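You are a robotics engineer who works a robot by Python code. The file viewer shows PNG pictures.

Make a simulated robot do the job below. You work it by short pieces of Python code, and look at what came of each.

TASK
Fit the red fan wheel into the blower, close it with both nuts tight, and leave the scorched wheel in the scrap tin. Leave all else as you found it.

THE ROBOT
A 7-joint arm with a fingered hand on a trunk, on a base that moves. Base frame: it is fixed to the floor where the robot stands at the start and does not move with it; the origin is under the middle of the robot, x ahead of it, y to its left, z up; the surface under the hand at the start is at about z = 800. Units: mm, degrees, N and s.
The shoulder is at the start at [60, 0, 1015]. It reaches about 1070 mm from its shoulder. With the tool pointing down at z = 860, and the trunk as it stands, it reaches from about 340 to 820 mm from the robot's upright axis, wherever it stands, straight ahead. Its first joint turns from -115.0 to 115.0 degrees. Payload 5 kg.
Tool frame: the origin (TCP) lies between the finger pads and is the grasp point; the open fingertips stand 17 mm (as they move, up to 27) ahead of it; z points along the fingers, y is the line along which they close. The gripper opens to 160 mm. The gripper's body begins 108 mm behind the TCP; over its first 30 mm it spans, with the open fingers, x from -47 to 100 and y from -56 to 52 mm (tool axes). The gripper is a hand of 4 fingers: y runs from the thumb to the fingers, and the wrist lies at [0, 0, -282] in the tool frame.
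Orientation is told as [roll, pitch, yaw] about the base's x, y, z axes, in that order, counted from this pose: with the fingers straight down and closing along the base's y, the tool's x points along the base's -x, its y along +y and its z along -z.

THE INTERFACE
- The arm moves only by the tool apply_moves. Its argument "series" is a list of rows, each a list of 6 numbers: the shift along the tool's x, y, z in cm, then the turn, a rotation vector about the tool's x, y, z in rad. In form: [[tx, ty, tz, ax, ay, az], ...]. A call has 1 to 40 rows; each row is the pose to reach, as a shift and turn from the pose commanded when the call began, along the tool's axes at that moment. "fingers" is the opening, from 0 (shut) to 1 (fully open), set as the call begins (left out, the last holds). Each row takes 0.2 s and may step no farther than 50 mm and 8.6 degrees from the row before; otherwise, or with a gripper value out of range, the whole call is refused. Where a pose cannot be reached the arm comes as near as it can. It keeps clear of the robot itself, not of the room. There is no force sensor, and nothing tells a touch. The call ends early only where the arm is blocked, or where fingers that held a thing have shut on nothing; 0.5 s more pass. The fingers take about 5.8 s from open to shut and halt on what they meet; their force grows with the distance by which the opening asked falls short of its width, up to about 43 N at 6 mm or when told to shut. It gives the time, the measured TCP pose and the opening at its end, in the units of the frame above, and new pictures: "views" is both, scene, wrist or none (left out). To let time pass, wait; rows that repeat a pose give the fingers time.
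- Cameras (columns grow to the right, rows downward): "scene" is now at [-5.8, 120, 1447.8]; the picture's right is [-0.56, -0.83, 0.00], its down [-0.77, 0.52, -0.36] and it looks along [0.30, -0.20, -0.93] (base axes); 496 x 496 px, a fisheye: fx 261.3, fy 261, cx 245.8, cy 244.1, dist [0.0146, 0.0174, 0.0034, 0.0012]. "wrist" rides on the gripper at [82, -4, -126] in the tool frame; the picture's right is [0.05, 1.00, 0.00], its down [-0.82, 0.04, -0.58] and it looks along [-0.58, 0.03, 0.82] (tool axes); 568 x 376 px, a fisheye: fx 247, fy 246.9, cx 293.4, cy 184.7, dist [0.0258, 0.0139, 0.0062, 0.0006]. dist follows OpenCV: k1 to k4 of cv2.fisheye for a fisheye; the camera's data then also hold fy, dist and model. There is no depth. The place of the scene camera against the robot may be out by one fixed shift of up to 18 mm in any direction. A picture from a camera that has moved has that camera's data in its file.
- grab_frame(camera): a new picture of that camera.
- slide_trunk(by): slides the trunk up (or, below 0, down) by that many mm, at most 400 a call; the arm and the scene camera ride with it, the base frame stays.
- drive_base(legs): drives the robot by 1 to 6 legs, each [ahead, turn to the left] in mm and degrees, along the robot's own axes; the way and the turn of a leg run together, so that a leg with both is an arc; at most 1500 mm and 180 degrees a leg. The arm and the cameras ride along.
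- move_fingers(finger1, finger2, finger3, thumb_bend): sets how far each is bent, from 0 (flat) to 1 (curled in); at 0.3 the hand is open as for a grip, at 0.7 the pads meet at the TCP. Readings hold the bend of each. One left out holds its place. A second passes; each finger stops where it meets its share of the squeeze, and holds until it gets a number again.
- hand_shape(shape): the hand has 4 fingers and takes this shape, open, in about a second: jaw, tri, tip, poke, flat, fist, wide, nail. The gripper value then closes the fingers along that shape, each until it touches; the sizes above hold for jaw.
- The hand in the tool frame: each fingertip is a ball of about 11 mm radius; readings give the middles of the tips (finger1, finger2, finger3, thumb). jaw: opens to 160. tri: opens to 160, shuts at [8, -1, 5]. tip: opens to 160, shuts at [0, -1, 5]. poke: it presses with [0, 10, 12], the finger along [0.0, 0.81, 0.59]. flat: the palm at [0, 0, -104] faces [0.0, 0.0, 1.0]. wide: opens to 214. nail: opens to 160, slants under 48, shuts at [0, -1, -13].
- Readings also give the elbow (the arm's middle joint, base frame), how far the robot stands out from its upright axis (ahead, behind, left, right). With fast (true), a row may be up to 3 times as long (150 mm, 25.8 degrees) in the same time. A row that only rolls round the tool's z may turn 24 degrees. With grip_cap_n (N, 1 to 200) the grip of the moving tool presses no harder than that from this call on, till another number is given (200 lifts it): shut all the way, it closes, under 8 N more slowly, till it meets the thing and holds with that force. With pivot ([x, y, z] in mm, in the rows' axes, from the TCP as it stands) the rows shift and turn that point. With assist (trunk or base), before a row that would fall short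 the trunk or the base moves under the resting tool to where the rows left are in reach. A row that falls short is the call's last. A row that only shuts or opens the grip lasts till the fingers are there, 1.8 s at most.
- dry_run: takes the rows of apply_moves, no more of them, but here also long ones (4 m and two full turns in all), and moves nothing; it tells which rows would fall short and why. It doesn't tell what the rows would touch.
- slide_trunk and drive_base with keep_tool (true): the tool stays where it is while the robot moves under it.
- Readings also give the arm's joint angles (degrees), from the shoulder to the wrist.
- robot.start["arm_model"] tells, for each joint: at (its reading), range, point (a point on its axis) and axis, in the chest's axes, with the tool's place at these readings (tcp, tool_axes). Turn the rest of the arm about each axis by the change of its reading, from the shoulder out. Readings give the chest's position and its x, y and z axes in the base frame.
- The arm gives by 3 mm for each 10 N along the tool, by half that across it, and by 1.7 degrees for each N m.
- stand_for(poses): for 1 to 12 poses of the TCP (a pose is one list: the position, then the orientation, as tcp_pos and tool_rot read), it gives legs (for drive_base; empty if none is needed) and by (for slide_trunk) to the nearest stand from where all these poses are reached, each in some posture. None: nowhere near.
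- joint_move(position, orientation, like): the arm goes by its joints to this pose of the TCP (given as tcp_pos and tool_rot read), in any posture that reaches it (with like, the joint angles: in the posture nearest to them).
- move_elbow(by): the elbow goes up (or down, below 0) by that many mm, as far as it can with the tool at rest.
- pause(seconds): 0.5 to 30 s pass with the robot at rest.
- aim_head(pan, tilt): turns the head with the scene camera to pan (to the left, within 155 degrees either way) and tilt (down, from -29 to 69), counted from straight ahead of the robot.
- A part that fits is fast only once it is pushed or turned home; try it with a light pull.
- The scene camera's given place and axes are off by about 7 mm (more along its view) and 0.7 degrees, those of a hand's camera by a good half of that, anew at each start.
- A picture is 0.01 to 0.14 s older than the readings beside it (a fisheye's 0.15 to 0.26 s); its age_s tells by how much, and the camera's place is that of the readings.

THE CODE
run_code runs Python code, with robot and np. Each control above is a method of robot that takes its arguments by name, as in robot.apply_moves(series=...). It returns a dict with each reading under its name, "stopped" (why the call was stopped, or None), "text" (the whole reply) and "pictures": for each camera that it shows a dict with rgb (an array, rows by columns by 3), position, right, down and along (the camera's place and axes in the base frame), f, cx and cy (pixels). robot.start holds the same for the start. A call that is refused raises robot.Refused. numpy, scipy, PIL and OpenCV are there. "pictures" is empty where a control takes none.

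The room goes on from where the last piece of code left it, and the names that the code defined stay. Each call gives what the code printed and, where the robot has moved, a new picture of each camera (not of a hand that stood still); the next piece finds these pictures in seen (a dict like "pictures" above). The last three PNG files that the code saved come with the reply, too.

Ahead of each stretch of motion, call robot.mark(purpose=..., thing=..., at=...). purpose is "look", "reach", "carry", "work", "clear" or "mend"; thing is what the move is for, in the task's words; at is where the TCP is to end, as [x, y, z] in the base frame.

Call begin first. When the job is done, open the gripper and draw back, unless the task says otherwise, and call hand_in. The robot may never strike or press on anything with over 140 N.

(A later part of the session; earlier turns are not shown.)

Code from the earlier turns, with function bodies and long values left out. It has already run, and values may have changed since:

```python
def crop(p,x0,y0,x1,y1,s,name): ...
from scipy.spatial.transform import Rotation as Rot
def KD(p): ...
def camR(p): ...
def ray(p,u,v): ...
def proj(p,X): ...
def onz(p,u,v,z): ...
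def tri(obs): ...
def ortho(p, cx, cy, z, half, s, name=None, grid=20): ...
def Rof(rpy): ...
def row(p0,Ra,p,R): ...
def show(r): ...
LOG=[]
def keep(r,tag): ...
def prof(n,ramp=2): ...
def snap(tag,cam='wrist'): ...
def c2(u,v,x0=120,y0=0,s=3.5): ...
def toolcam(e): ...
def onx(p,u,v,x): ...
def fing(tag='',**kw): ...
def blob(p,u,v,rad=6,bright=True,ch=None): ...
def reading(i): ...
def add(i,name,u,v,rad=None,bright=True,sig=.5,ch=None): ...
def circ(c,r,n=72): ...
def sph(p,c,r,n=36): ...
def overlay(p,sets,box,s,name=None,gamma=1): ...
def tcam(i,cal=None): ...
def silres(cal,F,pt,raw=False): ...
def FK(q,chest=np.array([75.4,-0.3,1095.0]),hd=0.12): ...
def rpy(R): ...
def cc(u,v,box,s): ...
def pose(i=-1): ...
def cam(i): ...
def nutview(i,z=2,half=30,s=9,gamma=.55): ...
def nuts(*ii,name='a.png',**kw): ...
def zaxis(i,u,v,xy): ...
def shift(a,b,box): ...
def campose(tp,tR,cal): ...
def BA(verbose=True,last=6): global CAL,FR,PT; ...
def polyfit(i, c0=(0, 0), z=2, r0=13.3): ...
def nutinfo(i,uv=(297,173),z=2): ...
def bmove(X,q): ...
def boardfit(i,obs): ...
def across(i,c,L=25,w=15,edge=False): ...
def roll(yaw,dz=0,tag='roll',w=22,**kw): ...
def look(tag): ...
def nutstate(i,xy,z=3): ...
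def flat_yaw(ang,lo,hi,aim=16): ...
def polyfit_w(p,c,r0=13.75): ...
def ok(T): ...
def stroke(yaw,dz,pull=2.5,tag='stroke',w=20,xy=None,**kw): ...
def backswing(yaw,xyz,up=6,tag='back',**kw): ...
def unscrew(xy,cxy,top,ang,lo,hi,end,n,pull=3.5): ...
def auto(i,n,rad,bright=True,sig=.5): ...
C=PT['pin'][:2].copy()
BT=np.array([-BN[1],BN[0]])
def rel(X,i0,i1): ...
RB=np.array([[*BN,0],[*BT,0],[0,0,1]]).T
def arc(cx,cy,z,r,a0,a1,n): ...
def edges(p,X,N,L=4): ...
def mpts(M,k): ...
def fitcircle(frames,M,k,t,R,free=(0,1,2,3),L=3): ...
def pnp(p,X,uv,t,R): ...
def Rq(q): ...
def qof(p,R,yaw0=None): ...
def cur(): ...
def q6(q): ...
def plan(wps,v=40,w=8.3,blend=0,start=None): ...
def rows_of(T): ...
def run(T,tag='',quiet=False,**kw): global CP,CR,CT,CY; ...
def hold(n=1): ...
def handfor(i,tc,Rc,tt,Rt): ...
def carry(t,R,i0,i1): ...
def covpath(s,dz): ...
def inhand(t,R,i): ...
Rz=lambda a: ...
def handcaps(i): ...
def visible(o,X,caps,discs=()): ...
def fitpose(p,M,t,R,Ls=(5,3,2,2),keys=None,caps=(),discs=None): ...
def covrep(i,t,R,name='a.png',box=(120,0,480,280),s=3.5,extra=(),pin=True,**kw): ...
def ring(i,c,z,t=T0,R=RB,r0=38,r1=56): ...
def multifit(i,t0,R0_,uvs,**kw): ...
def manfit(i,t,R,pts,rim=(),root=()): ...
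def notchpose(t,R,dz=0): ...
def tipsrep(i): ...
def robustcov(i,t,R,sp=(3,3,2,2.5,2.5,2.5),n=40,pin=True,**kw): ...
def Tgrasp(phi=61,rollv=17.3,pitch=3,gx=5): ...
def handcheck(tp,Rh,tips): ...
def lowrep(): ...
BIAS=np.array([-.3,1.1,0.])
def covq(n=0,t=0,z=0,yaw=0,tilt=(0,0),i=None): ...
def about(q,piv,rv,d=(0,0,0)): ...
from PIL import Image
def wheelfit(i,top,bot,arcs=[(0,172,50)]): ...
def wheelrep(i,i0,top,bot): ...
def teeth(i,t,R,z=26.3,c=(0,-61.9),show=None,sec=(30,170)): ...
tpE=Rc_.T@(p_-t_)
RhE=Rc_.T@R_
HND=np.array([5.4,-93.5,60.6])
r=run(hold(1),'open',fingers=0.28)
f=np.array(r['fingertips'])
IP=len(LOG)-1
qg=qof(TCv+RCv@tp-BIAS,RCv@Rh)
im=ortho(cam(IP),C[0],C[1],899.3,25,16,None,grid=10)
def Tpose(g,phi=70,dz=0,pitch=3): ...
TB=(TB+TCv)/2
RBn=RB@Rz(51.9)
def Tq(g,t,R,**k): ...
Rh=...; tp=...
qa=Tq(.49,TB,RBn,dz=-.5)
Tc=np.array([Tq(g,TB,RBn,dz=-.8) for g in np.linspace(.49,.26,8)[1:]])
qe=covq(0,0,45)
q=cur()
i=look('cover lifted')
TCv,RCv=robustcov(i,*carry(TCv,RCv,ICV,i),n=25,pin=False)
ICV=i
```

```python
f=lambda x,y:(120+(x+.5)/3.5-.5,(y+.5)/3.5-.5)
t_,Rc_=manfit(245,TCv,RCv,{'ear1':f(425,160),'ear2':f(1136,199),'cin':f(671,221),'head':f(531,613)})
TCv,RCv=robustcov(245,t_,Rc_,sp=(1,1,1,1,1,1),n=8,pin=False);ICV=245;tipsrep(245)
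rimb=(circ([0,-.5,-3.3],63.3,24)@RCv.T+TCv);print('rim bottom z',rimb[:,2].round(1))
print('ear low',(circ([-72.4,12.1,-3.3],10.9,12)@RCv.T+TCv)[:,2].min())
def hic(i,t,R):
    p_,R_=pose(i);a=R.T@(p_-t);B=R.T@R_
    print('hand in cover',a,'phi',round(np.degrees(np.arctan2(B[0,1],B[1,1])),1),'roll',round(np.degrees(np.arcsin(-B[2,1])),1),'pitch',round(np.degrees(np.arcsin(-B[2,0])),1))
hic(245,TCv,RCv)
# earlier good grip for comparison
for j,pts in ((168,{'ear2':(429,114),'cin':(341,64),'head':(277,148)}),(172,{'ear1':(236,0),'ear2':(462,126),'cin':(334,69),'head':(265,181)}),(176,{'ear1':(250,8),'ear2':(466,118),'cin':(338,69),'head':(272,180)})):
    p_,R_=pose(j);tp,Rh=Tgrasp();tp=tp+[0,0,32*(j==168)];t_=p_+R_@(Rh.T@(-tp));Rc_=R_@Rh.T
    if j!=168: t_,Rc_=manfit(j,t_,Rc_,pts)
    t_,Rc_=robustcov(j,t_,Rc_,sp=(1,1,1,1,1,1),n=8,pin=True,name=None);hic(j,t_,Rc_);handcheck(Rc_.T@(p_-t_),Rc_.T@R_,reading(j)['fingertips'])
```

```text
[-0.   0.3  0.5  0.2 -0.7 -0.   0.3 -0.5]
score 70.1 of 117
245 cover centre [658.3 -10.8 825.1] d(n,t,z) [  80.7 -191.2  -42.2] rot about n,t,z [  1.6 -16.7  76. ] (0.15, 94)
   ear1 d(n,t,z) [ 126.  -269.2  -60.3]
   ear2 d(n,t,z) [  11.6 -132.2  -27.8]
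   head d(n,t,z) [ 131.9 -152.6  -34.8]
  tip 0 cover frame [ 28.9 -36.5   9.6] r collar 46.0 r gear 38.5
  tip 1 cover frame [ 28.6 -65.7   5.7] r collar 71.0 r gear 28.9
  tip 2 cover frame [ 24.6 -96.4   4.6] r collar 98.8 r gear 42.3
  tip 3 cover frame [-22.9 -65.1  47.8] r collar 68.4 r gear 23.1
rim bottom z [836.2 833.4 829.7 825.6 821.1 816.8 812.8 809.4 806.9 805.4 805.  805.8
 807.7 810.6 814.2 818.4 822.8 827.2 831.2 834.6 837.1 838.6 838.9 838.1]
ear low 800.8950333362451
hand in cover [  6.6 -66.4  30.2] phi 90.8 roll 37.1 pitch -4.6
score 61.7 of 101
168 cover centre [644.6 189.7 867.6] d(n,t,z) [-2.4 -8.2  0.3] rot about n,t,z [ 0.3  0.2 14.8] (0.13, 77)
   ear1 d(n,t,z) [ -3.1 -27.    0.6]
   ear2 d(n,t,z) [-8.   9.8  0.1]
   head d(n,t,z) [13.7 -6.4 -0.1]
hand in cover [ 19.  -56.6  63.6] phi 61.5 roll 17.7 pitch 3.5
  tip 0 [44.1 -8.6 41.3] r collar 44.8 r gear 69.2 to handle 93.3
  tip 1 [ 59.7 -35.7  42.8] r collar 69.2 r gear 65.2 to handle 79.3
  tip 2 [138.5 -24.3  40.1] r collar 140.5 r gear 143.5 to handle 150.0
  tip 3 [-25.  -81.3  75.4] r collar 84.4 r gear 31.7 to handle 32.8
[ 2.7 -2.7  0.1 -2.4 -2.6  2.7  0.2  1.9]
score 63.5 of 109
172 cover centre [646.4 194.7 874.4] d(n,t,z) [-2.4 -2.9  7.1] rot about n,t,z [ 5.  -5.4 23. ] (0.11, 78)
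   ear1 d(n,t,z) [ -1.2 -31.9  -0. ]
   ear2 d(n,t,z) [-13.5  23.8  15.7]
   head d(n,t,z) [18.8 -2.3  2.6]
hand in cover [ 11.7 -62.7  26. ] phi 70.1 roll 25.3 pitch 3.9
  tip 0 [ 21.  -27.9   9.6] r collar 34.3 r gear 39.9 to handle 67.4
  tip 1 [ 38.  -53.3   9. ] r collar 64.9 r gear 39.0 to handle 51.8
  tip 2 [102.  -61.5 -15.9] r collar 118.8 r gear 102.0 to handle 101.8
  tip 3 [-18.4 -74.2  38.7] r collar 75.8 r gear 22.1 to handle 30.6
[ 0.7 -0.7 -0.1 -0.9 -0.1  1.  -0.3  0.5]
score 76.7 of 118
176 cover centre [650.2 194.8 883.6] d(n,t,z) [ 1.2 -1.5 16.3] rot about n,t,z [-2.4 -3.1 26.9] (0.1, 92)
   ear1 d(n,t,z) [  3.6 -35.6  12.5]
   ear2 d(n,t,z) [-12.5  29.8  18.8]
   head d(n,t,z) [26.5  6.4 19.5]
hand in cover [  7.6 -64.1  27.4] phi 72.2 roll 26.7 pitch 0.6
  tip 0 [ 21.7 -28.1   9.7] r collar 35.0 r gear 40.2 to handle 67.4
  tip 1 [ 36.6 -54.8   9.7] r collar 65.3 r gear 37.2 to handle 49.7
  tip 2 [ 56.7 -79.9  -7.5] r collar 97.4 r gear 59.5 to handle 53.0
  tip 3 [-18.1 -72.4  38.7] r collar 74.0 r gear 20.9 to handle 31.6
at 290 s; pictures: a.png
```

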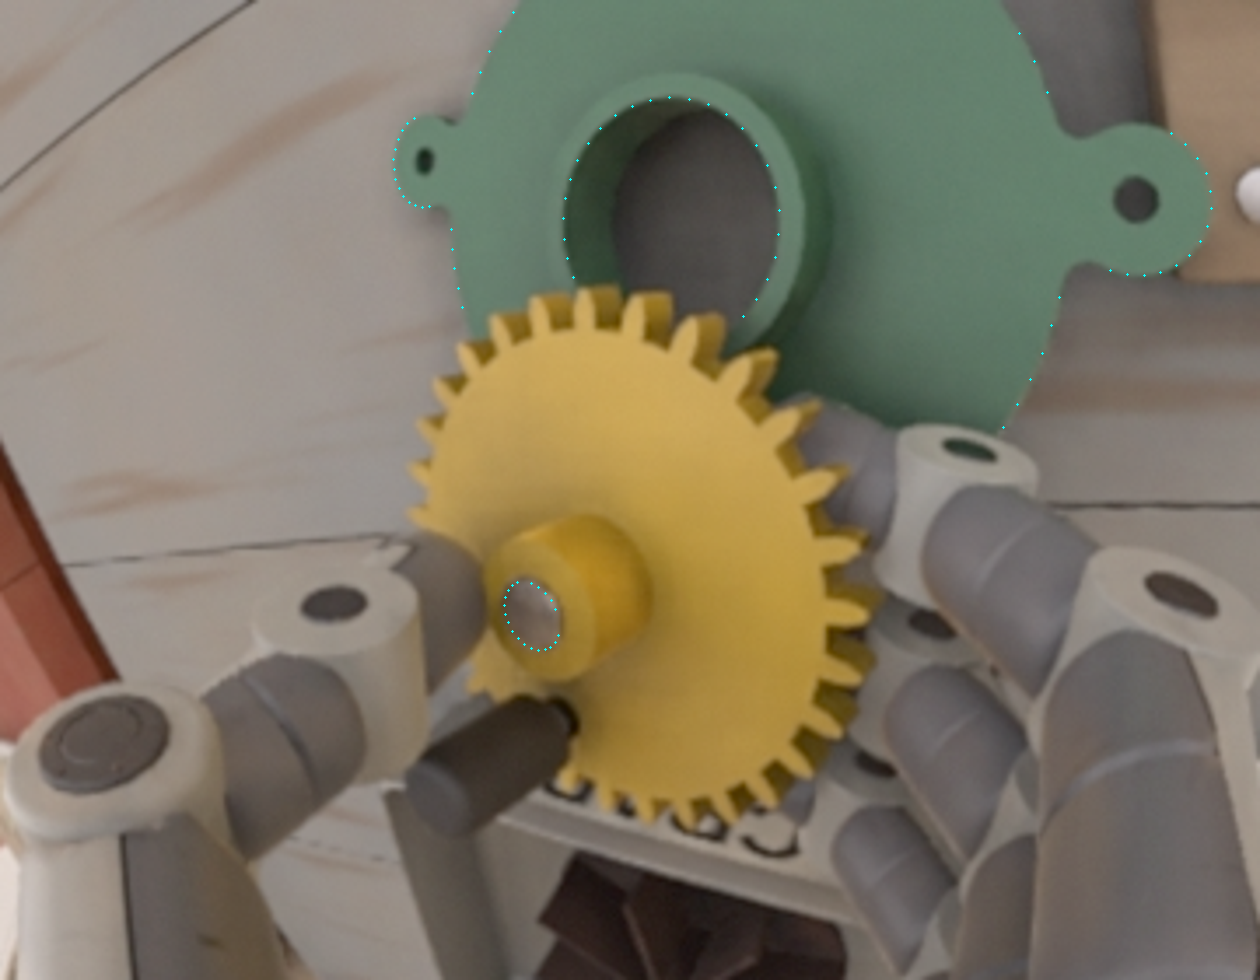

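```python
p_,R_=pose(245);f1=np.array([30,30,6.]);F1=p_+R_@f1
_,Rh=Tgrasp(phi=70,rollv=23.5,pitch=0);Rw=RBn@Rh
F1n=F1-34*np.array([*BT[:2],0]);F1n[2]=803.2+8.3
q1=qof(F1n-Rw@f1-BIAS,Rw);print(F1,F1n,q1)
robot.mark(purpose='mend',thing='blower cover',at=[float(x) for x in q1[:3].round(1)])
qm=cur()+(q1-cur())*.5;qm[2]=cur()[2]-6
run(ok(plan([qm,q1],v=7,blend=10)),'lay flat')
i=look('laid flat');print(reading(i)['fingertips'],reading(i)['bend'])
R0_=RB@Rz(72);t0_=pose(i)[0]+pose(i)[1]@f1-R0_@[28.9,-36.5,9.6];t0_[2]=803.3
TCv,RCv=robustcov(i,t0_,R0_,sp=(4,4,.5,.5,.5,6),n=50,pin=False);ICV=i;tipsrep(i);hic(i,TCv,RCv)
```

```text
[700.8  -8.5 846.2] [688.9 -40.4 811.5] [696.9 -79.8 829.  -38.6 -18.4  14.7]
246 lay flat cmd [696.9 -79.8 829.  -38.6 -18.4  14.7] | None [695.7, -78.4, 832.4] [-24.1, 0.6, -38.4] w 42.5 [[29.8, 27.6, 3.6], [0.4, 31.6, 6.1], [-29.9, 28.5, 5.7], [0.7, -33.1, 3.5]] j7 -53.0
248 laid flat
 pose [696.2 -79.5 831.1] [-24.09, 0.52, -38.46] -cmd [-0.7  0.3  2.1]
[[29.8, 27.6, 3.6], [0.4, 31.6, 6.1], [-30.0, 30.1, 6.5], [0.7, -33.1, 3.5]] [0.63, 0.59, 0.61, 0.59]
score 72.3 of 121
248 cover centre [641.  -42.5 807.1] d(n,t,z) [  75.6 -226.9  -60.2] rot about n,t,z [ 3.3 -1.7 71.1] (0.18, 95)
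   ear1 d(n,t,z) [ 113.  -303.5  -63.8]
   ear2 d(n,t,z) [  15.  -167.4  -56. ]
   head d(n,t,z) [ 135.  -187.5  -62.1]
  tip 0 cover frame [ 30.1 -35.6   9.1] r collar 46.1 r gear 40.0
  tip 1 cover frame [ 33.1 -65.    5.6] r collar 72.3 r gear 33.2
  tip 2 cover frame [ 32.1 -95.4   6.5] r collar 100.0 r gear 46.4
  tip 3 cover frame [-23.3 -65.1  37.5] r collar 68.5 r gear 23.5
hand in cover [  7.7 -65.5  25.5] phi 89.6 roll 27.2 pitch 1.0
at 293 s; pictures: scene, wrist, a.png
```

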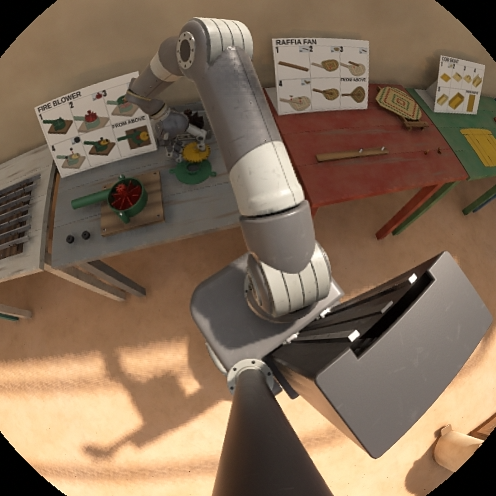

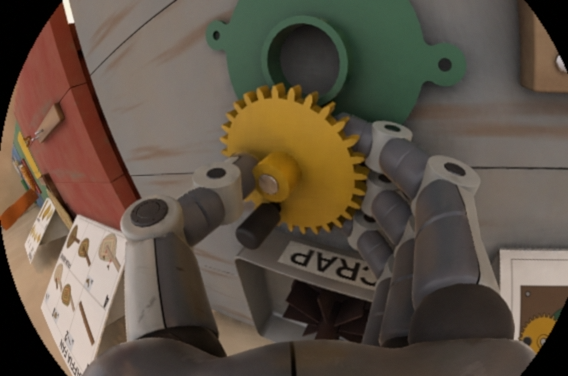

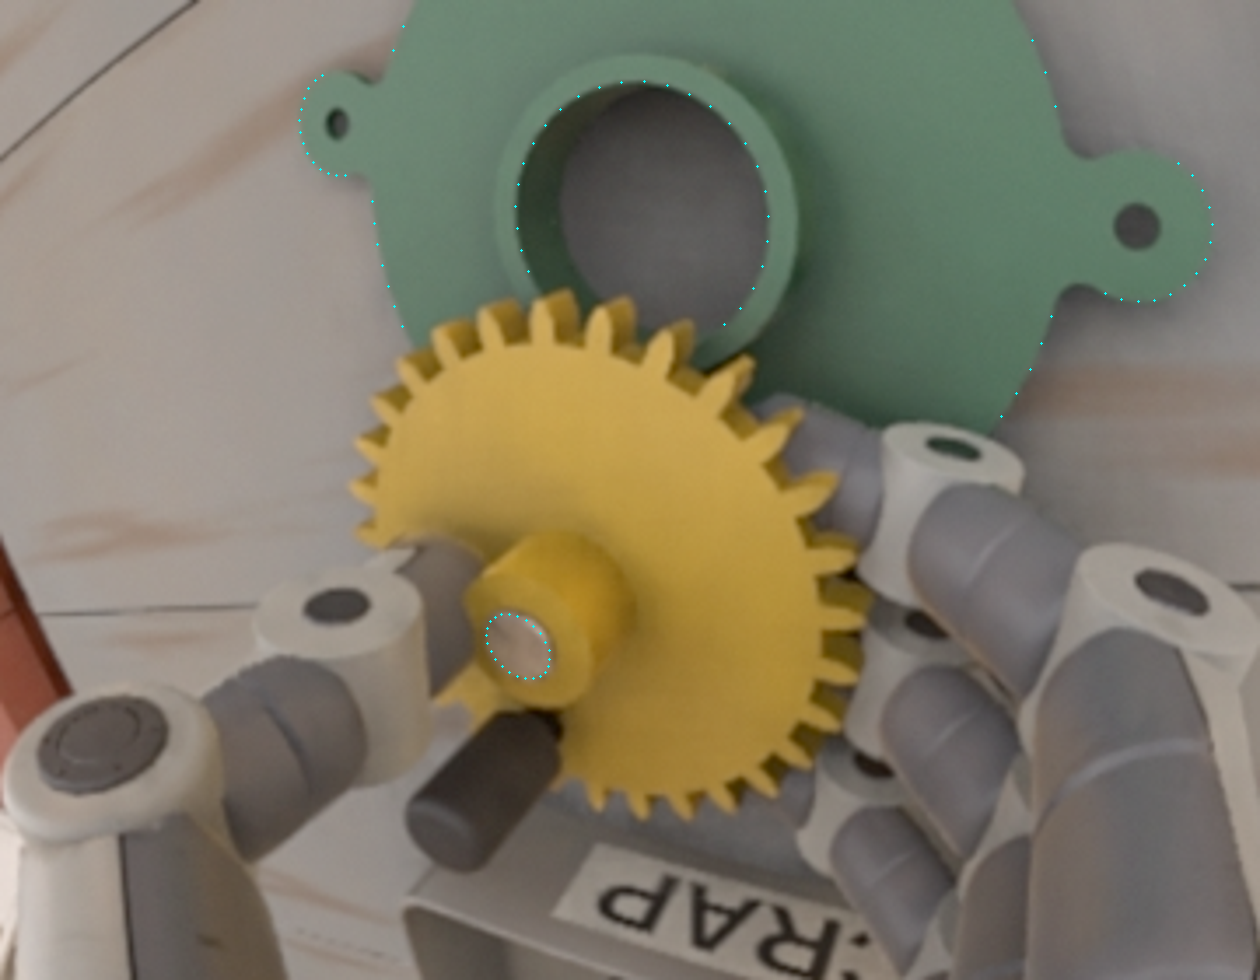

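```python
HND=RCv.T@(onz(cam(248),247.5,237.5,(TCv+RCv@HND)[2])-TCv);print(HND)
tf=np.array([641.2,-42.0,803.2]);Rf=RB@Rz(71.1)
gs=np.linspace(.26,.49,8)[1:]
Tc=np.array([Tq(g,tf,Rf,phi=np.interp(g,[.26,.49],[89,61]),dz=np.interp(g,[.26,.40,.49],[-2.5,-2.5,-.5]),pitch=np.interp(g,[.26,.36],[1,3])) for g in gs]);print(cur());print(Tc)
robot.mark(purpose='mend',thing='blower cover',at=[float(x) for x in Tc[-1,:3].round(1)])
run(ok(Tc),'reopen T',fingers=0.49)
i=look('reopened');print(reading(i)['fingertips'],reading(i)['bend'])
TCv,RCv=robustcov(i,tf,Rf,sp=(5,5,.5,.5,.5,6),n=50,pin=False);ICV=i;tipsrep(i);hic(i,TCv,RCv)
```

```text
[ -3.6 -91.9  61. ]
[696.9 -79.8 829.  -38.6 -18.4  14.7]
[[701.2 -74.  829.8 -34.4 -19.2  11.1]
 [702.  -70.9 829.7 -30.4 -19.1   8.5]
 [702.3 -67.9 829.8 -26.4 -18.7   6. ]
 [701.2 -66.9 830.8 -22.4 -18.5   4.4]
 [700.2 -66.1 832.3 -18.4 -18.3   2.9]
 [699.  -65.3 834.  -14.4 -18.    1.5]
 [697.8 -64.6 835.6 -10.4 -17.6   0.2]]
249 reopen T cmd [697.8 -64.6 835.6 -10.4 -17.6   0.2] | None [699.2, -64.3, 840.1] [-16.9, -2.5, -10.0] w 83.8 [[29.9, 58.4, 5.8], [0.2, 57.3, 6.2], [-30.0, 49.3, 5.5], [-0.4, -51.6, 3.6]] j7 -62.2
251 reopened
 pose [700.3 -61.3 839.3] [-16.58, -2.4, -10.08] -cmd [2.5 3.3 3.6]
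[[29.2, 56.3, 7.4], [-0.1, 52.9, 7.5], [-30.0, 49.3, 5.5], [-0.4, -51.6, 3.6]] [0.47, 0.49, 0.51, 0.5]
score 42.5 of 114
251 cover centre [638.4 -26.4 803.8] d(n,t,z) [  67.6 -212.8  -63.5] rot about n,t,z [-0.4 -1.  68.8] (0.08, 53)
   ear1 d(n,t,z) [ 102.5 -288.   -64.4]
   ear2 d(n,t,z) [   9.8 -153.6  -63. ]
   head d(n,t,z) [ 124.9 -173.3  -62.5]
  tip 0 cover frame [ 44.5 -18.4  10.4] r collar 47.9 r gear 62.2
  tip 1 cover frame [ 57.1 -45.1  11.9] r collar 72.3 r gear 59.5
  tip 2 cover frame [ 70.2 -72.   15.6] r collar 100.1 r gear 71.0
  tip 3 cover frame [-27.6 -96.5  45.5] r collar 99.7 r gear 44.3
hand in cover [ 15.4 -70.   34.2] phi 58.8 roll 16.6 pitch 1.3
at 296 s; pictures: scene, wrist, a.png
```

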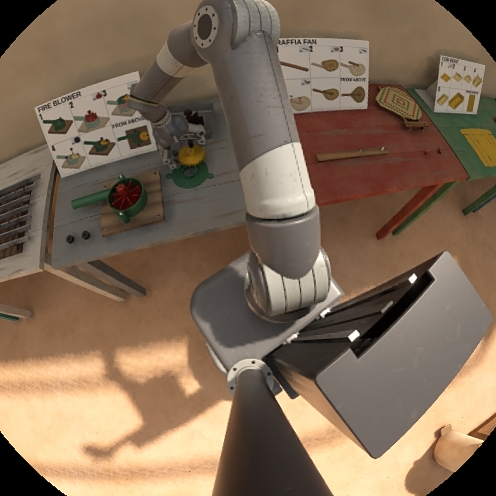

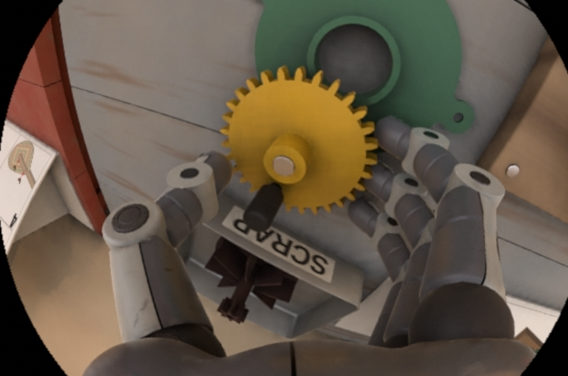

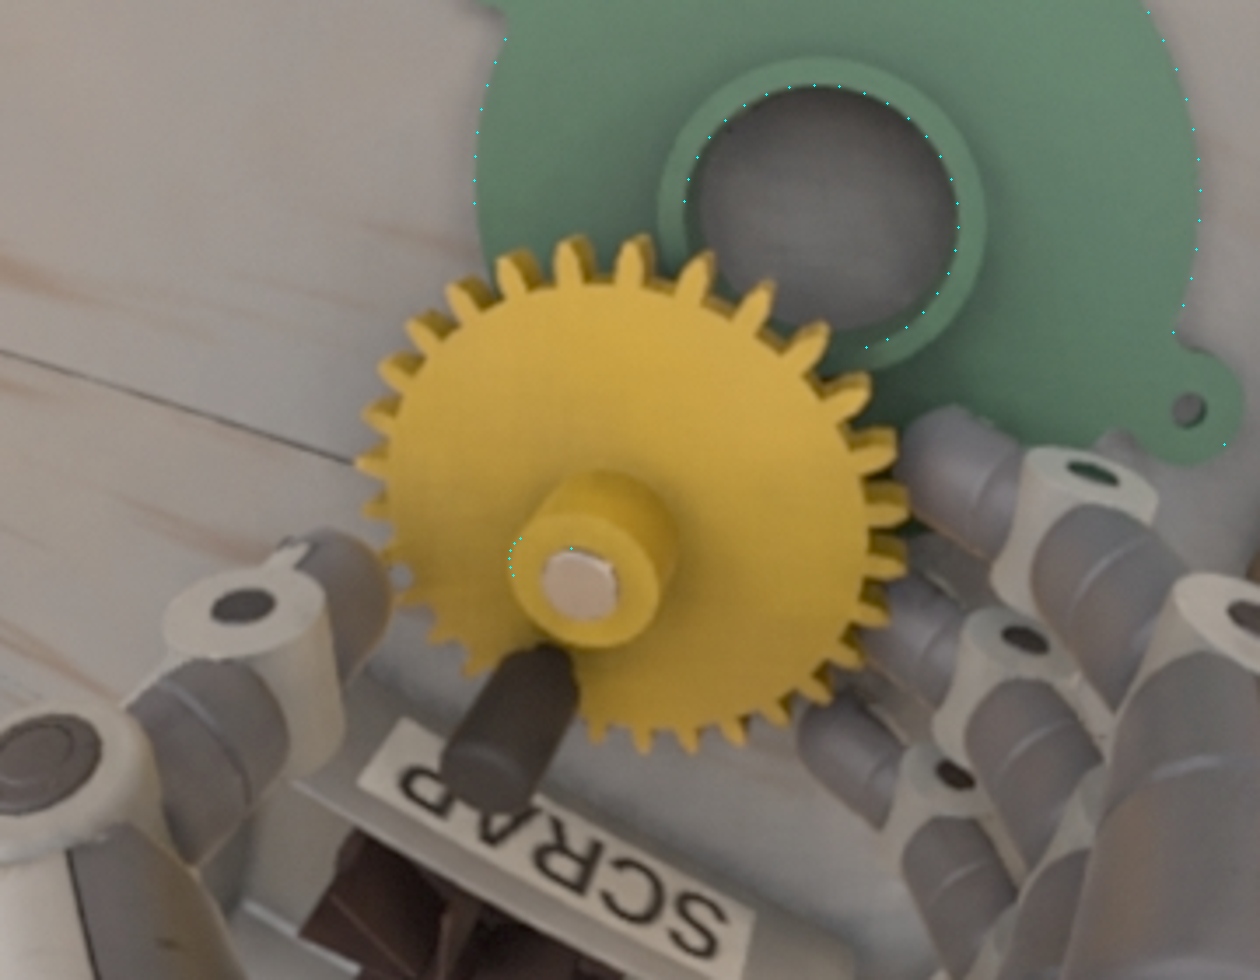

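```python
t_,Rc_=manfit(251,TCv,RCv,{'ear2':f(1189,410),'cin':f(822,221),'head':f(578,586)},rim=[f(476,150),f(1199,190),f(1163,40)])
TCv,RCv=robustcov(251,t_,Rc_,sp=(1,1,1,1,1,1),n=10,pin=False);ICV=251;tipsrep(251);hic(251,TCv,RCv)
print(RCv.T@(onz(cam(251),*f(484,777),TCv[2]+60.6)-TCv))
for ph in (61,64):
  for g in (.49,.42,.365,.3,.26):
    print(ph,g,Tq(g,TCv,RCv,phi=ph));tp,Rh=Tpose(g,phi=ph);y=10.7+80*g;handcheck(tp,Rh,[[30,y,6],[0,y,6],[-30,y,6],[0,-y-2,4]])
```

```text
[ 0. -0.  0.  0. -0. -0. -0. -0.  0.]
score 61.2 of 117
251 cover centre [638.3 -26.4 803.4] d(n,t,z) [  67.4 -212.8  -63.9] rot about n,t,z [-0.4 -0.3 74.2] (0.19, 82)
   ear1 d(n,t,z) [ 108.4 -291.2  -63.9]
   ear2 d(n,t,z) [   2.8 -152.6  -64. ]
   head d(n,t,z) [ 127.1 -167.5  -63.4]
  tip 0 cover frame [ 42.6 -22.6  11.3] r collar 47.9 r gear 58.0
  tip 1 cover frame [ 52.6 -50.3  13.2] r collar 72.3 r gear 53.8
  tip 2 cover frame [ 63.1 -78.3  17.2] r collar 100.0 r gear 65.2
  tip 3 cover frame [-36.8 -93.3  46.4] r collar 99.6 r gear 48.4
hand in cover [  8.5 -71.   35.3] phi 64.4 roll 16.3 pitch 2.0
[  3.8 -94.7  59.8]
61 0.49 [695.7 -45.7 836.8  -7.3 -17.8  -1.1]
  tip 0 [44.8 -9.4 10.8] r collar 45.7 r gear 69.0 to handle 95.7
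  tip 1 [ 59.6 -35.5  12.4] r collar 69.0 r gear 65.2 to handle 84.7
  tip 2 [ 74.3 -61.6  13.9] r collar 96.1 r gear 74.3 to handle 83.6
  tip 3 [-25.4 -81.5  44.5] r collar 84.7 r gear 32.1 to handle 24.1
61 0.42 [695.8 -45.9 834.8  -7.3 -18.8  -1. ]
  tip 0 [ 39.7 -12.2   9.8] r collar 41.4 r gear 63.6 to handle 90.7
  tip 1 [ 54.5 -38.3  11.3] r collar 66.2 r gear 59.4 to handle 79.0
  tip 2 [ 69.2 -64.4  12.9] r collar 94.1 r gear 69.3 to handle 77.9
  tip 3 [-20.6 -79.   41.7] r collar 81.0 r gear 26.8 to handle 21.3
61 0.365 [695.8 -46.  833.2  -7.3 -19.6  -0.9]
  tip 0 [ 35.7 -14.5   9.1] r collar 38.3 r gear 59.4 to handle 86.9
  tip 1 [ 50.5 -40.5  10.6] r collar 64.3 r gear 54.8 to handle 74.6
  tip 2 [ 65.2 -66.6  12.2] r collar 92.7 r gear 65.4 to handle 73.4
  tip 3 [-16.9 -77.   39.3] r collar 78.1 r gear 22.7 to handle 20.0
61 0.3 [695.2 -50.5 832.9  -7.3 -22.3  -0.5]
  tip 0 [ 26.7 -19.5   9. ] r collar 32.6 r gear 50.1 to handle 78.5
  tip 1 [ 41.4 -45.5  10.6] r collar 61.1 r gear 44.5 to handle 64.7
  tip 2 [ 56.2 -71.6  12.1] r collar 90.5 r gear 57.1 to handle 63.2
  tip 3 [-16.3 -76.6  39. ] r collar 77.6 r gear 21.9 to handle 19.8
61 0.26 [694.8 -53.7 833.1  -7.4 -24.   -0.3]
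  tip 0 [ 20.7 -22.7   9.7] r collar 30.3 r gear 44.3 to handle 73.3
  tip 1 [ 35.5 -48.8  11.2] r collar 59.8 r gear 37.9 to handle 58.3
  tip 2 [ 50.4 -74.8  12.7] r collar 89.6 r gear 52.0 to handle 56.6
  tip 3 [-16.3 -76.6  38.9] r collar 77.6 r gear 21.9 to handle 19.8
64 0.49 [696.7 -46.1 836.8 -10.3 -17.9  -0.2]
  tip 0 [ 47.5 -11.8  10.8] r collar 48.8 r gear 69.0 to handle 95.0
  tip 1 [ 60.9 -38.7  12.4] r collar 71.7 r gear 65.2 to handle 83.6
  tip 2 [ 74.2 -65.5  13.9] r collar 98.5 r gear 74.3 to handle 82.2
  tip 3 [-26.3 -80.2  44.5] r collar 83.7 r gear 32.1 to handle 25.5
64 0.42 [696.7 -46.3 834.8 -10.3 -18.8  -0. ]
  tip 0 [ 42.3 -14.4   9.8] r collar 44.4 r gear 63.6 to handle 90.1
  tip 1 [ 55.6 -41.2  11.3] r collar 68.8 r gear 59.4 to handle 78.0
  tip 2 [ 69.  -68.   12.9] r collar 96.4 r gear 69.3 to handle 76.4
  tip 3 [-21.5 -77.9  41.7] r collar 80.1 r gear 26.8 to handle 22.7
64 0.365 [696.7 -46.4 833.2 -10.3 -19.6   0.1]
  tip 0 [ 38.2 -16.4   9.1] r collar 41.3 r gear 59.4 to handle 86.3
  tip 1 [ 51.5 -43.2  10.6] r collar 66.8 r gear 54.8 to handle 73.6
  tip 2 [ 64.9 -70.   12.2] r collar 95.0 r gear 65.4 to handle 71.9
  tip 3 [-17.7 -76.1  39.3] r collar 77.4 r gear 22.7 to handle 21.2
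64 0.3 [695.9 -50.9 832.9 -10.4 -22.3   0.6]
  tip 0 [ 28.8 -20.9   9. ] r collar 35.2 r gear 50.1 to handle 78.0
  tip 1 [ 42.2 -47.7  10.6] r collar 63.2 r gear 44.5 to handle 63.7
  tip 2 [ 55.6 -74.5  12.1] r collar 92.5 r gear 57.1 to handle 61.8
  tip 3 [-17.  -75.7  39. ] r collar 77.0 r gear 21.9 to handle 21.0
64 0.26 [695.3 -54.1 833.1 -10.4 -24.    0.9]
  tip 0 [ 22.8 -23.9   9.7] r collar 32.5 r gear 44.3 to handle 73.0
  tip 1 [ 36.2 -50.7  11.2] r collar 61.7 r gear 37.9 to handle 57.3
  tip 2 [ 49.6 -77.5  12.7] r collar 91.4 r gear 52.0 to handle 55.2
  tip 3 [-17.  -75.7  38.9] r collar 77.0 r gear 21.9 to handle 21.0
at 296 s; pictures: a.png
```

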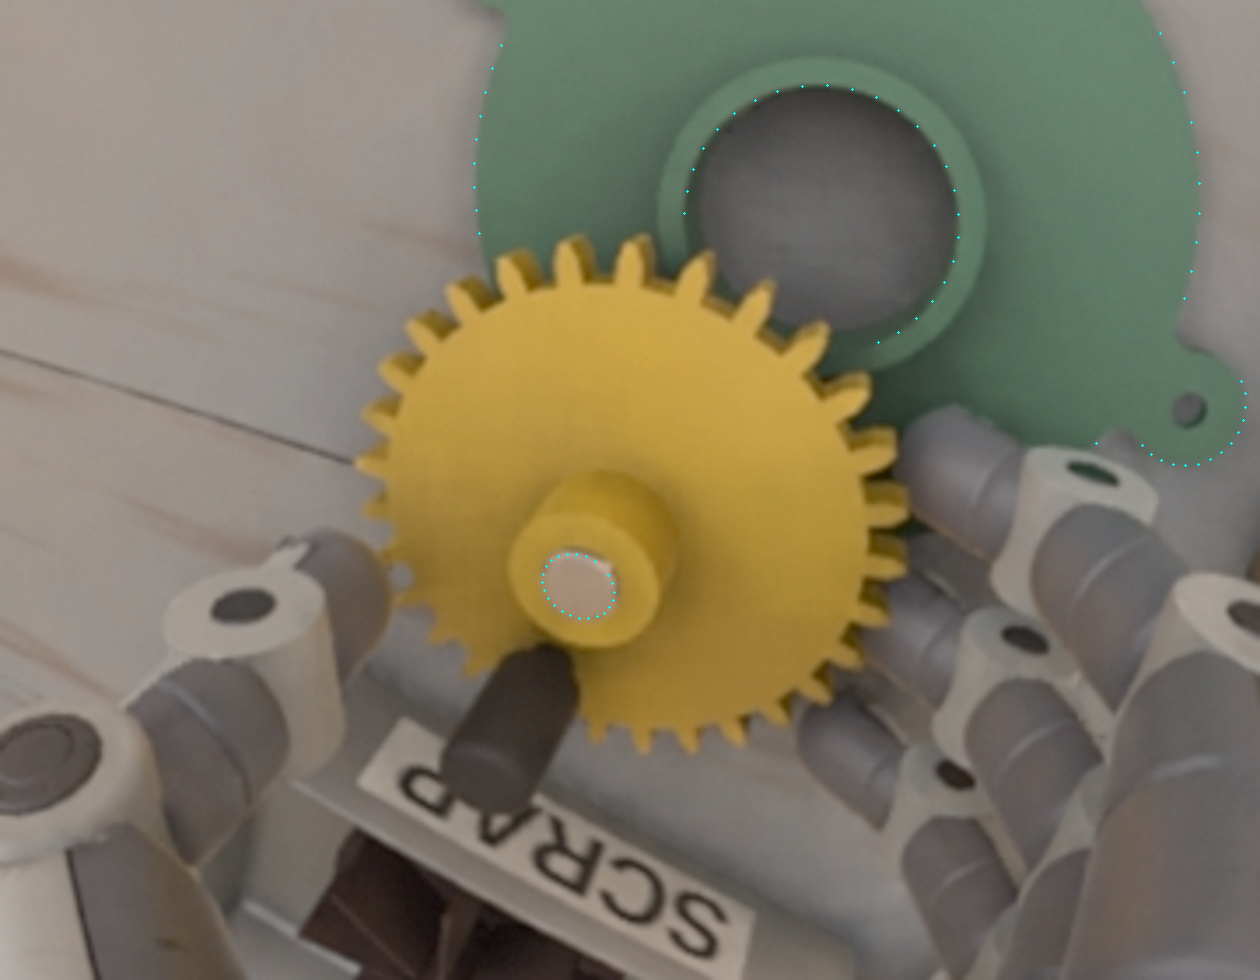

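```python
def Tpose(g,phi=61,dz=0,pitch=2.5):
    rollv=np.interp(g,[.23,.365,.49],[21.5,18.3,17.3]);yt=np.clip(12.7+80*g+.8,34,41.9)
    tp,Rh=Tgrasp(phi=phi,rollv=rollv,pitch=pitch);tp=tp+Rh@[0,yt-41.9,0]+[0,0,dz+np.interp(g,[.365,.49],[0,2.3])]
    return tp,Rh
tf=np.array([*TCv[:2],803.2]);Rf=RB@Rz(74.2)
qa=Tq(.49,tf,Rf,dz=1.);robot.mark(purpose='mend',thing='blower cover',at=[float(x) for x in qa[:3].round(1)])
qm=cur()+(qa-cur())*.35;qm[2]=qa[2]+.5
run(ok(plan([qm,qa],v=7,blend=3)),'at T')
i=look('at T3');print(reading(i)['fingertips'])
TCv,RCv=robustcov(i,tf,Rf,sp=(3,3,.5,.5,.5,4),n=60,pin=False);ICV=i;tipsrep(i);hic(i,TCv,RCv)
g0=RCv@[0,-62,0]+TCv-(Rf@[0,-62,0]+tf);print(g0)
if np.linalg.norm(TCv-tf)<4 and np.linalg.norm(g0)<4:
    tf=np.array([*TCv[:2],803.2]);Rf=RB@Rz(Rot.from_matrix(RB.T@RCv).as_rotvec(degrees=True)[2])
    Tc=np.array([Tq(g,tf,Rf,dz=-.5) for g in np.linspace(.49,.23,9)[1:]])
    run(ok(Tc),'grip T',fingers=0.23,grip_cap_n=32)
    i=look('T gripped 3');print(reading(i)['fingertips'],reading(i)['bend'])
    p_,R_=pose(i);TCv,RCv=robustcov(i,p_-R_@RhE.T@(tpE+[3,2,0]),R_@RhE.T,n=50,pin=False,name='b.png');ICV=i;tipsrep(i);hic(i,TCv,RCv)
```

```text
252 at T cmd [695.9 -45.9 837.1  -7.3 -17.5  -0.3] | None [694.8, -45.5, 839.3] [-17.2, -2.3, -6.8] w 78.5 [[30.0, 51.7, 6.1], [0.5, 49.2, 5.3], [-30.0, 49.3, 5.5], [-0.4, -51.6, 3.6]] j7 -62.1
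254 at T3
 pose [695.1 -45.8 838.2] [-17.33, -2.36, -6.83] -cmd [-0.8  0.1  1.1]
[[30.3, 50.0, 6.4], [0.3, 48.7, 6.8], [-30.0, 49.3, 5.5], [-0.4, -51.6, 3.6]]
score 54.8 of 111
254 cover centre [633.5 -30.1 803.5] d(n,t,z) [  64.3 -218.   -63.8] rot about n,t,z [-0.6 -0.3 70.4] (0.15, 76)
   ear1 d(n,t,z) [ 101.  -294.2  -63.8]
   ear2 d(n,t,z) [   4.5 -158.4  -64. ]
   head d(n,t,z) [ 122.6 -176.5  -63.2]
  tip 0 cover frame [49.9 -7.6 12.5] r collar 50.3 r gear 73.7
  tip 1 cover frame [ 65.2 -33.4  13.5] r collar 72.9 r gear 71.1
  tip 2 cover frame [ 82.6 -58.2  15.6] r collar 100.6 r gear 82.6
  tip 3 cover frame [-14.5 -85.2  45.8] r collar 85.8 r gear 27.5
hand in cover [ 27.7 -57.6  34.2] phi 57.3 roll 16.9 pitch 1.9
[-7.3 -7.   0.9]
at 298 s; pictures: scene, wrist, a.png
```

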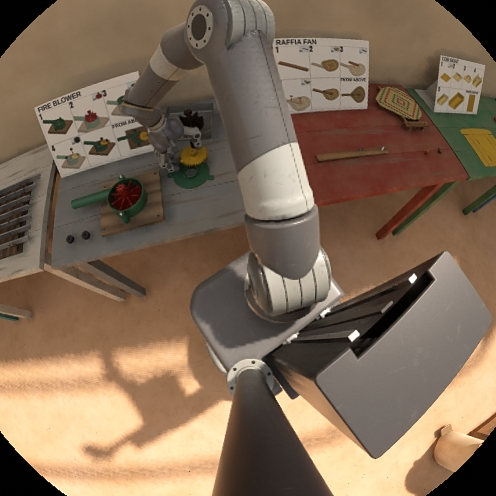

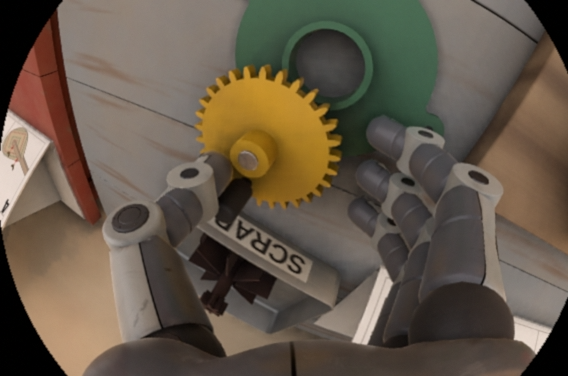

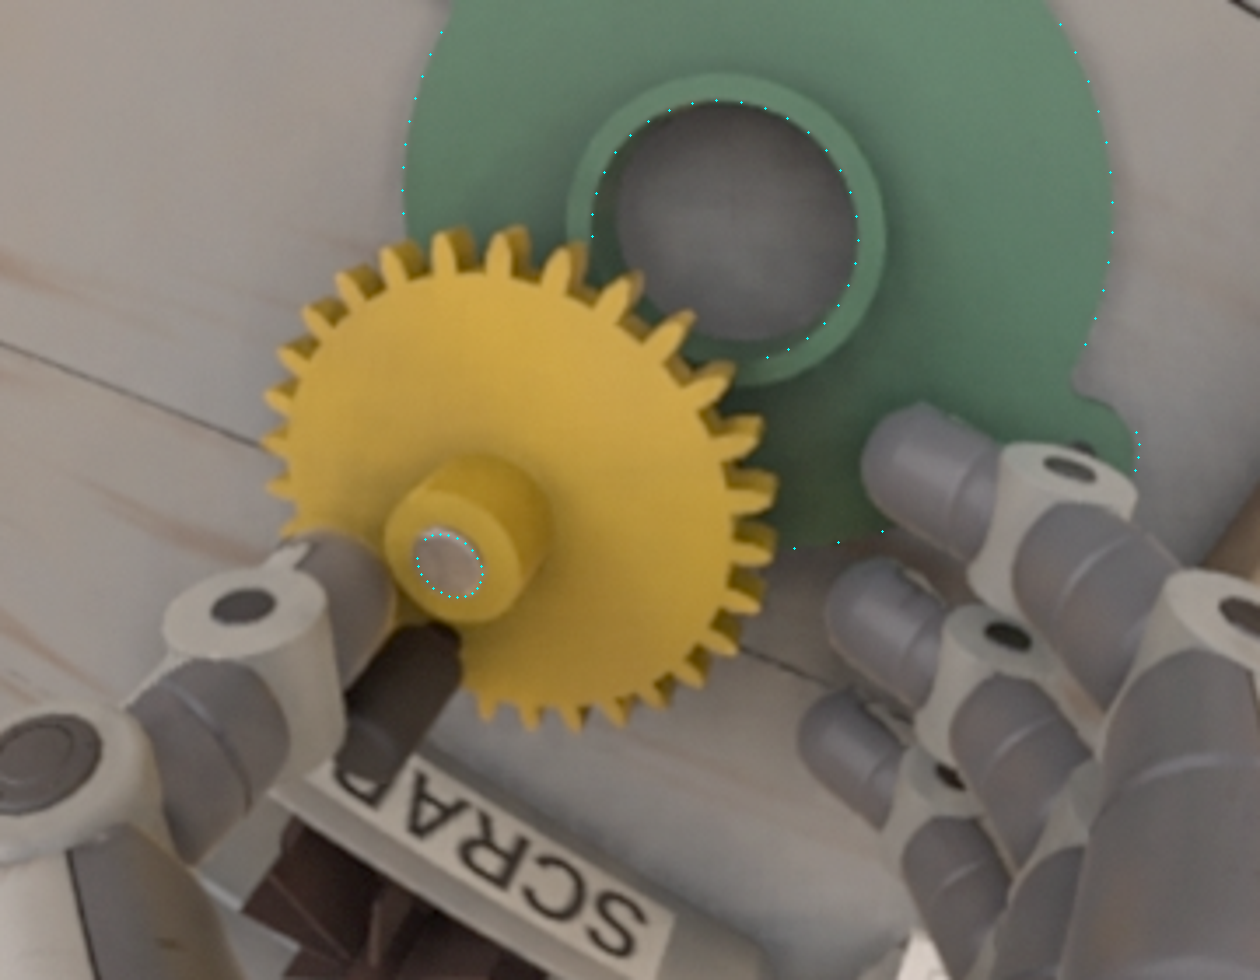

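```python
tf=np.array([*TCv[:2],803.2]);Rf=RB@Rz(70.3)
qa=Tq(.49,tf,Rf,dz=.7);robot.mark(purpose='mend',thing='blower cover',at=[float(x) for x in qa[:3].round(1)])
run(ok(plan([qa],v=7)),'at T')
Tc=np.array([Tq(g,tf,Rf,dz=-.5) for g in np.linspace(.49,.23,9)[1:]])
run(ok(Tc),'grip T',fingers=0.23,grip_cap_n=32)
i=look('T gripped 3');print(reading(i)['fingertips'],reading(i)['bend'])
p_,R_=pose(i);TCv,RCv=robustcov(i,p_-R_@RhE.T@(tpE+[3,2,0]),R_@RhE.T,n=60,pin=False,name='b.png');ICV=i;tipsrep(i);hic(i,TCv,RCv)
```

```text
255 at T cmd [689.8 -53.5 836.8 -11.2 -17.5   0.9] | None [689.3, -53.4, 838.7] [-17.3, -2.4, -10.7] w 78.5 [[30.3, 50.0, 6.4], [0.3, 48.7, 6.8], [-30.0, 49.3, 5.5], [-0.4, -51.6, 3.6]] j7 -59.7
256 grip T cmd [688.2 -61.4 833.2 -11.2 -21.6   1.7] | None [686.4, -59.7, 832.6] [-21.1, -1.9, -11.0] w 49.0 [[30.5, 33.7, 6.4], [-0.1, 37.2, 4.8], [-30.5, 29.5, 5.3], [-0.2, -36.4, 3.2]] j7 -58.2
258 T gripped 3
 pose [687.3 -59.7 833. ] [-21.03, -1.93, -11.07] -cmd [-0.9  1.7 -0.2]
[[30.5, 33.7, 6.4], [-0.1, 37.2, 4.8], [-30.5, 29.5, 5.3], [-0.2, -36.4, 3.2]] [0.59, 0.57, 0.61, 0.57]
score 60.1 of 117
258 cover centre [629.3 -34.4 803.9] d(n,t,z) [  61.8 -223.4  -63.4] rot about n,t,z [-0.7 -0.3 72.9] (0.22, 86)
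   ear1 d(n,t,z) [ 101.4 -301.1  -63.3]
   ear2 d(n,t,z) [  -1.2 -163.4  -63.7]
   head d(n,t,z) [ 120.9 -179.3  -62.6]
  tip 0 cover frame [ 28.  -21.8   9.8] r collar 35.1 r gear 48.9
  tip 1 cover frame [ 45.1 -47.5  10.8] r collar 65.0 r gear 47.4
  tip 2 cover frame [ 52.  -77.9  13.7] r collar 93.1 r gear 54.4
  tip 3 cover frame [-16.3 -77.4  38.1] r collar 78.5 r gear 22.5
hand in cover [ 15.2 -61.8  28.3] phi 64.0 roll 20.6 pitch 1.4
at 301 s; pictures: scene, wrist, b.png
```

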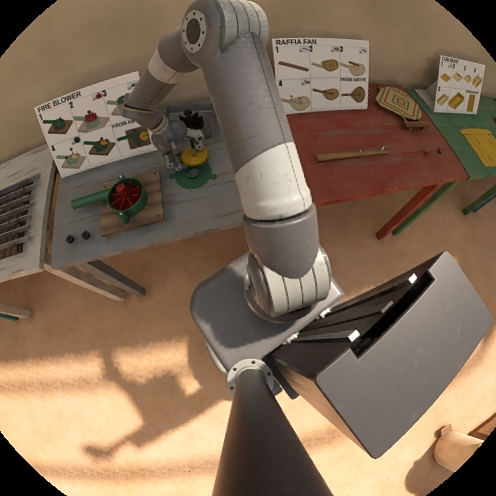

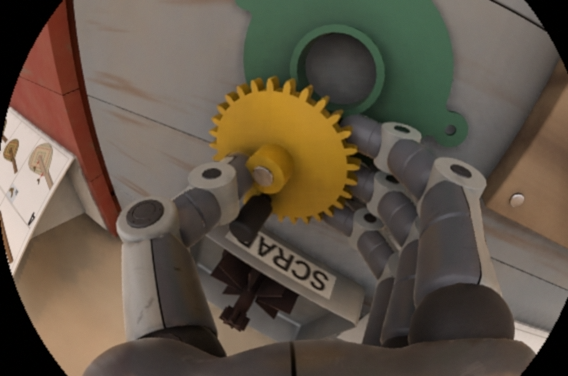

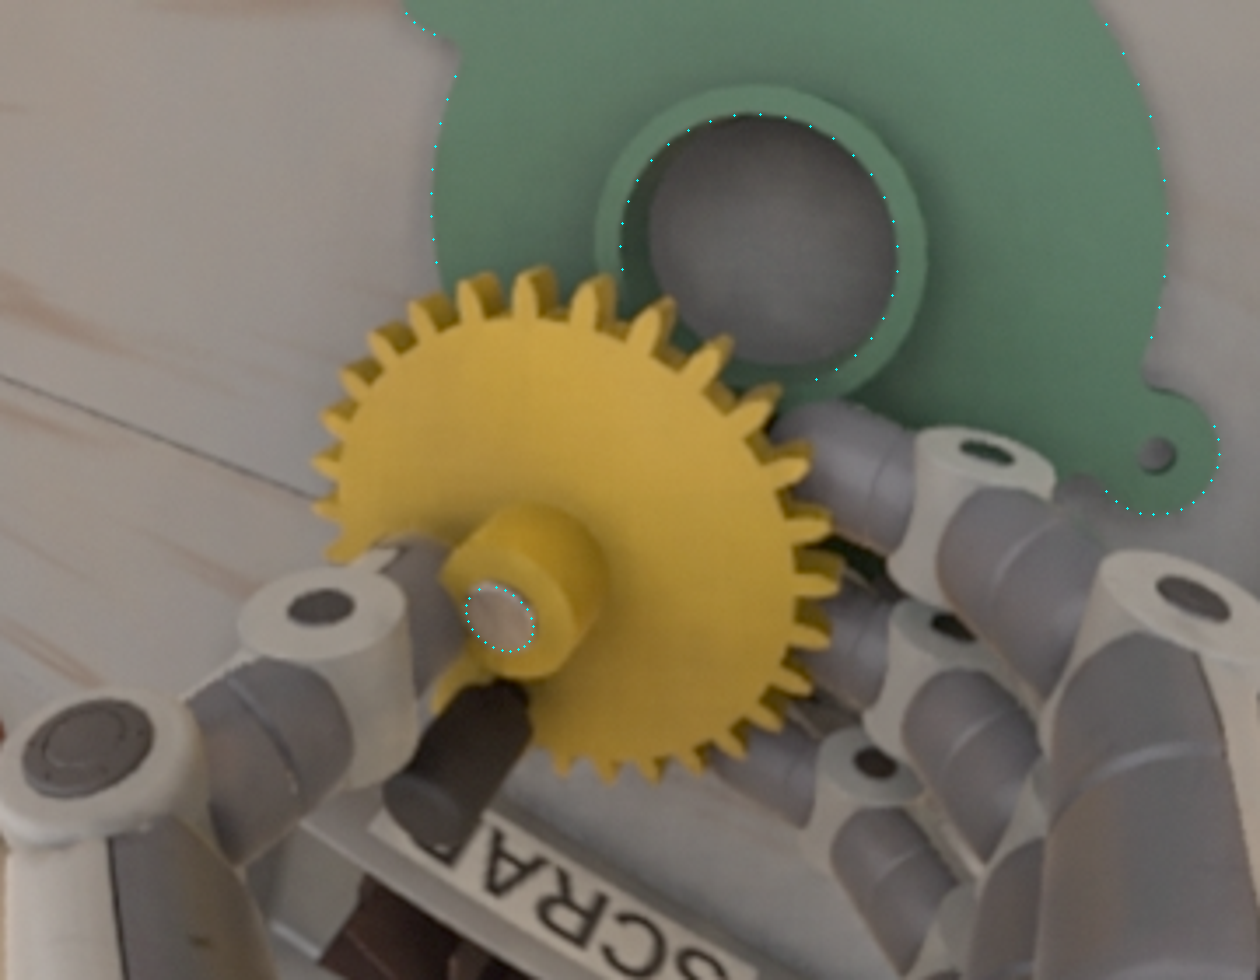

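```python
robot.mark(purpose='carry',thing='blower cover',at=[float(x) for x in covq(0,0,0)[:3].round(1)])
q=cur();run(ok(plan([q+[0,0,24,0,0,0]],v=7)),'lift cover')
i=look('cover lifted');print(reading(i)['fingertips'],reading(i)['bend'])
TCv,RCv=robustcov(i,*carry(TCv,RCv,ICV,i),n=40,pin=False);ICV=i;tipsrep(i);hic(i,TCv,RCv);print(teeth(i,TCv,RCv,show='b.png'))
```

```text
259 lift cover cmd [688.2 -61.4 857.2 -11.2 -21.6   1.7] | None [687.9, -60.0, 858.3] [-21.4, -2.5, -10.9] w 48.2 [[30.5, 33.7, 6.4], [-0.5, 36.6, 4.7], [-30.3, 29.7, 5.7], [0.5, -35.0, 3.7]] j7 -60.3
261 cover lifted
 pose [688.3 -60.  857.7] [-21.37, -2.48, -10.87] -cmd [0.  1.4 0.4]
[[30.5, 33.7, 6.4], [-0.5, 36.6, 4.7], [-30.3, 29.7, 5.7], [0.5, -35.0, 3.7]] [0.59, 0.58, 0.61, 0.58]
score 62.1 of 117
261 cover centre [630.6 -36.3 826.2] d(n,t,z) [  63.7 -224.8  -41.1] rot about n,t,z [-1.7 -2.9 74.9] (0.2, 87)
   ear1 d(n,t,z) [ 105.6 -303.6  -43.2]
   ear2 d(n,t,z) [  -1.7 -164.5  -40.3]
   head d(n,t,z) [ 121.5 -179.2  -38. ]
  tip 0 cover frame [ 28.5 -22.1  10.2] r collar 35.6 r gear 49.0
  tip 1 cover frame [ 44.5 -48.9  10.4] r collar 65.6 r gear 46.3
  tip 2 cover frame [ 50.8 -78.8  11.6] r collar 93.1 r gear 53.5
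  tip 3 cover frame [-16.1 -76.   37.3] r collar 77.0 r gear 21.4
hand in cover [ 14.9 -62.2  28. ] phi 65.0 roll 21.2 pitch -0.7
(np.float64(5.64), 101)
at 303 s; pictures: scene, wrist, a.png, b.png
```

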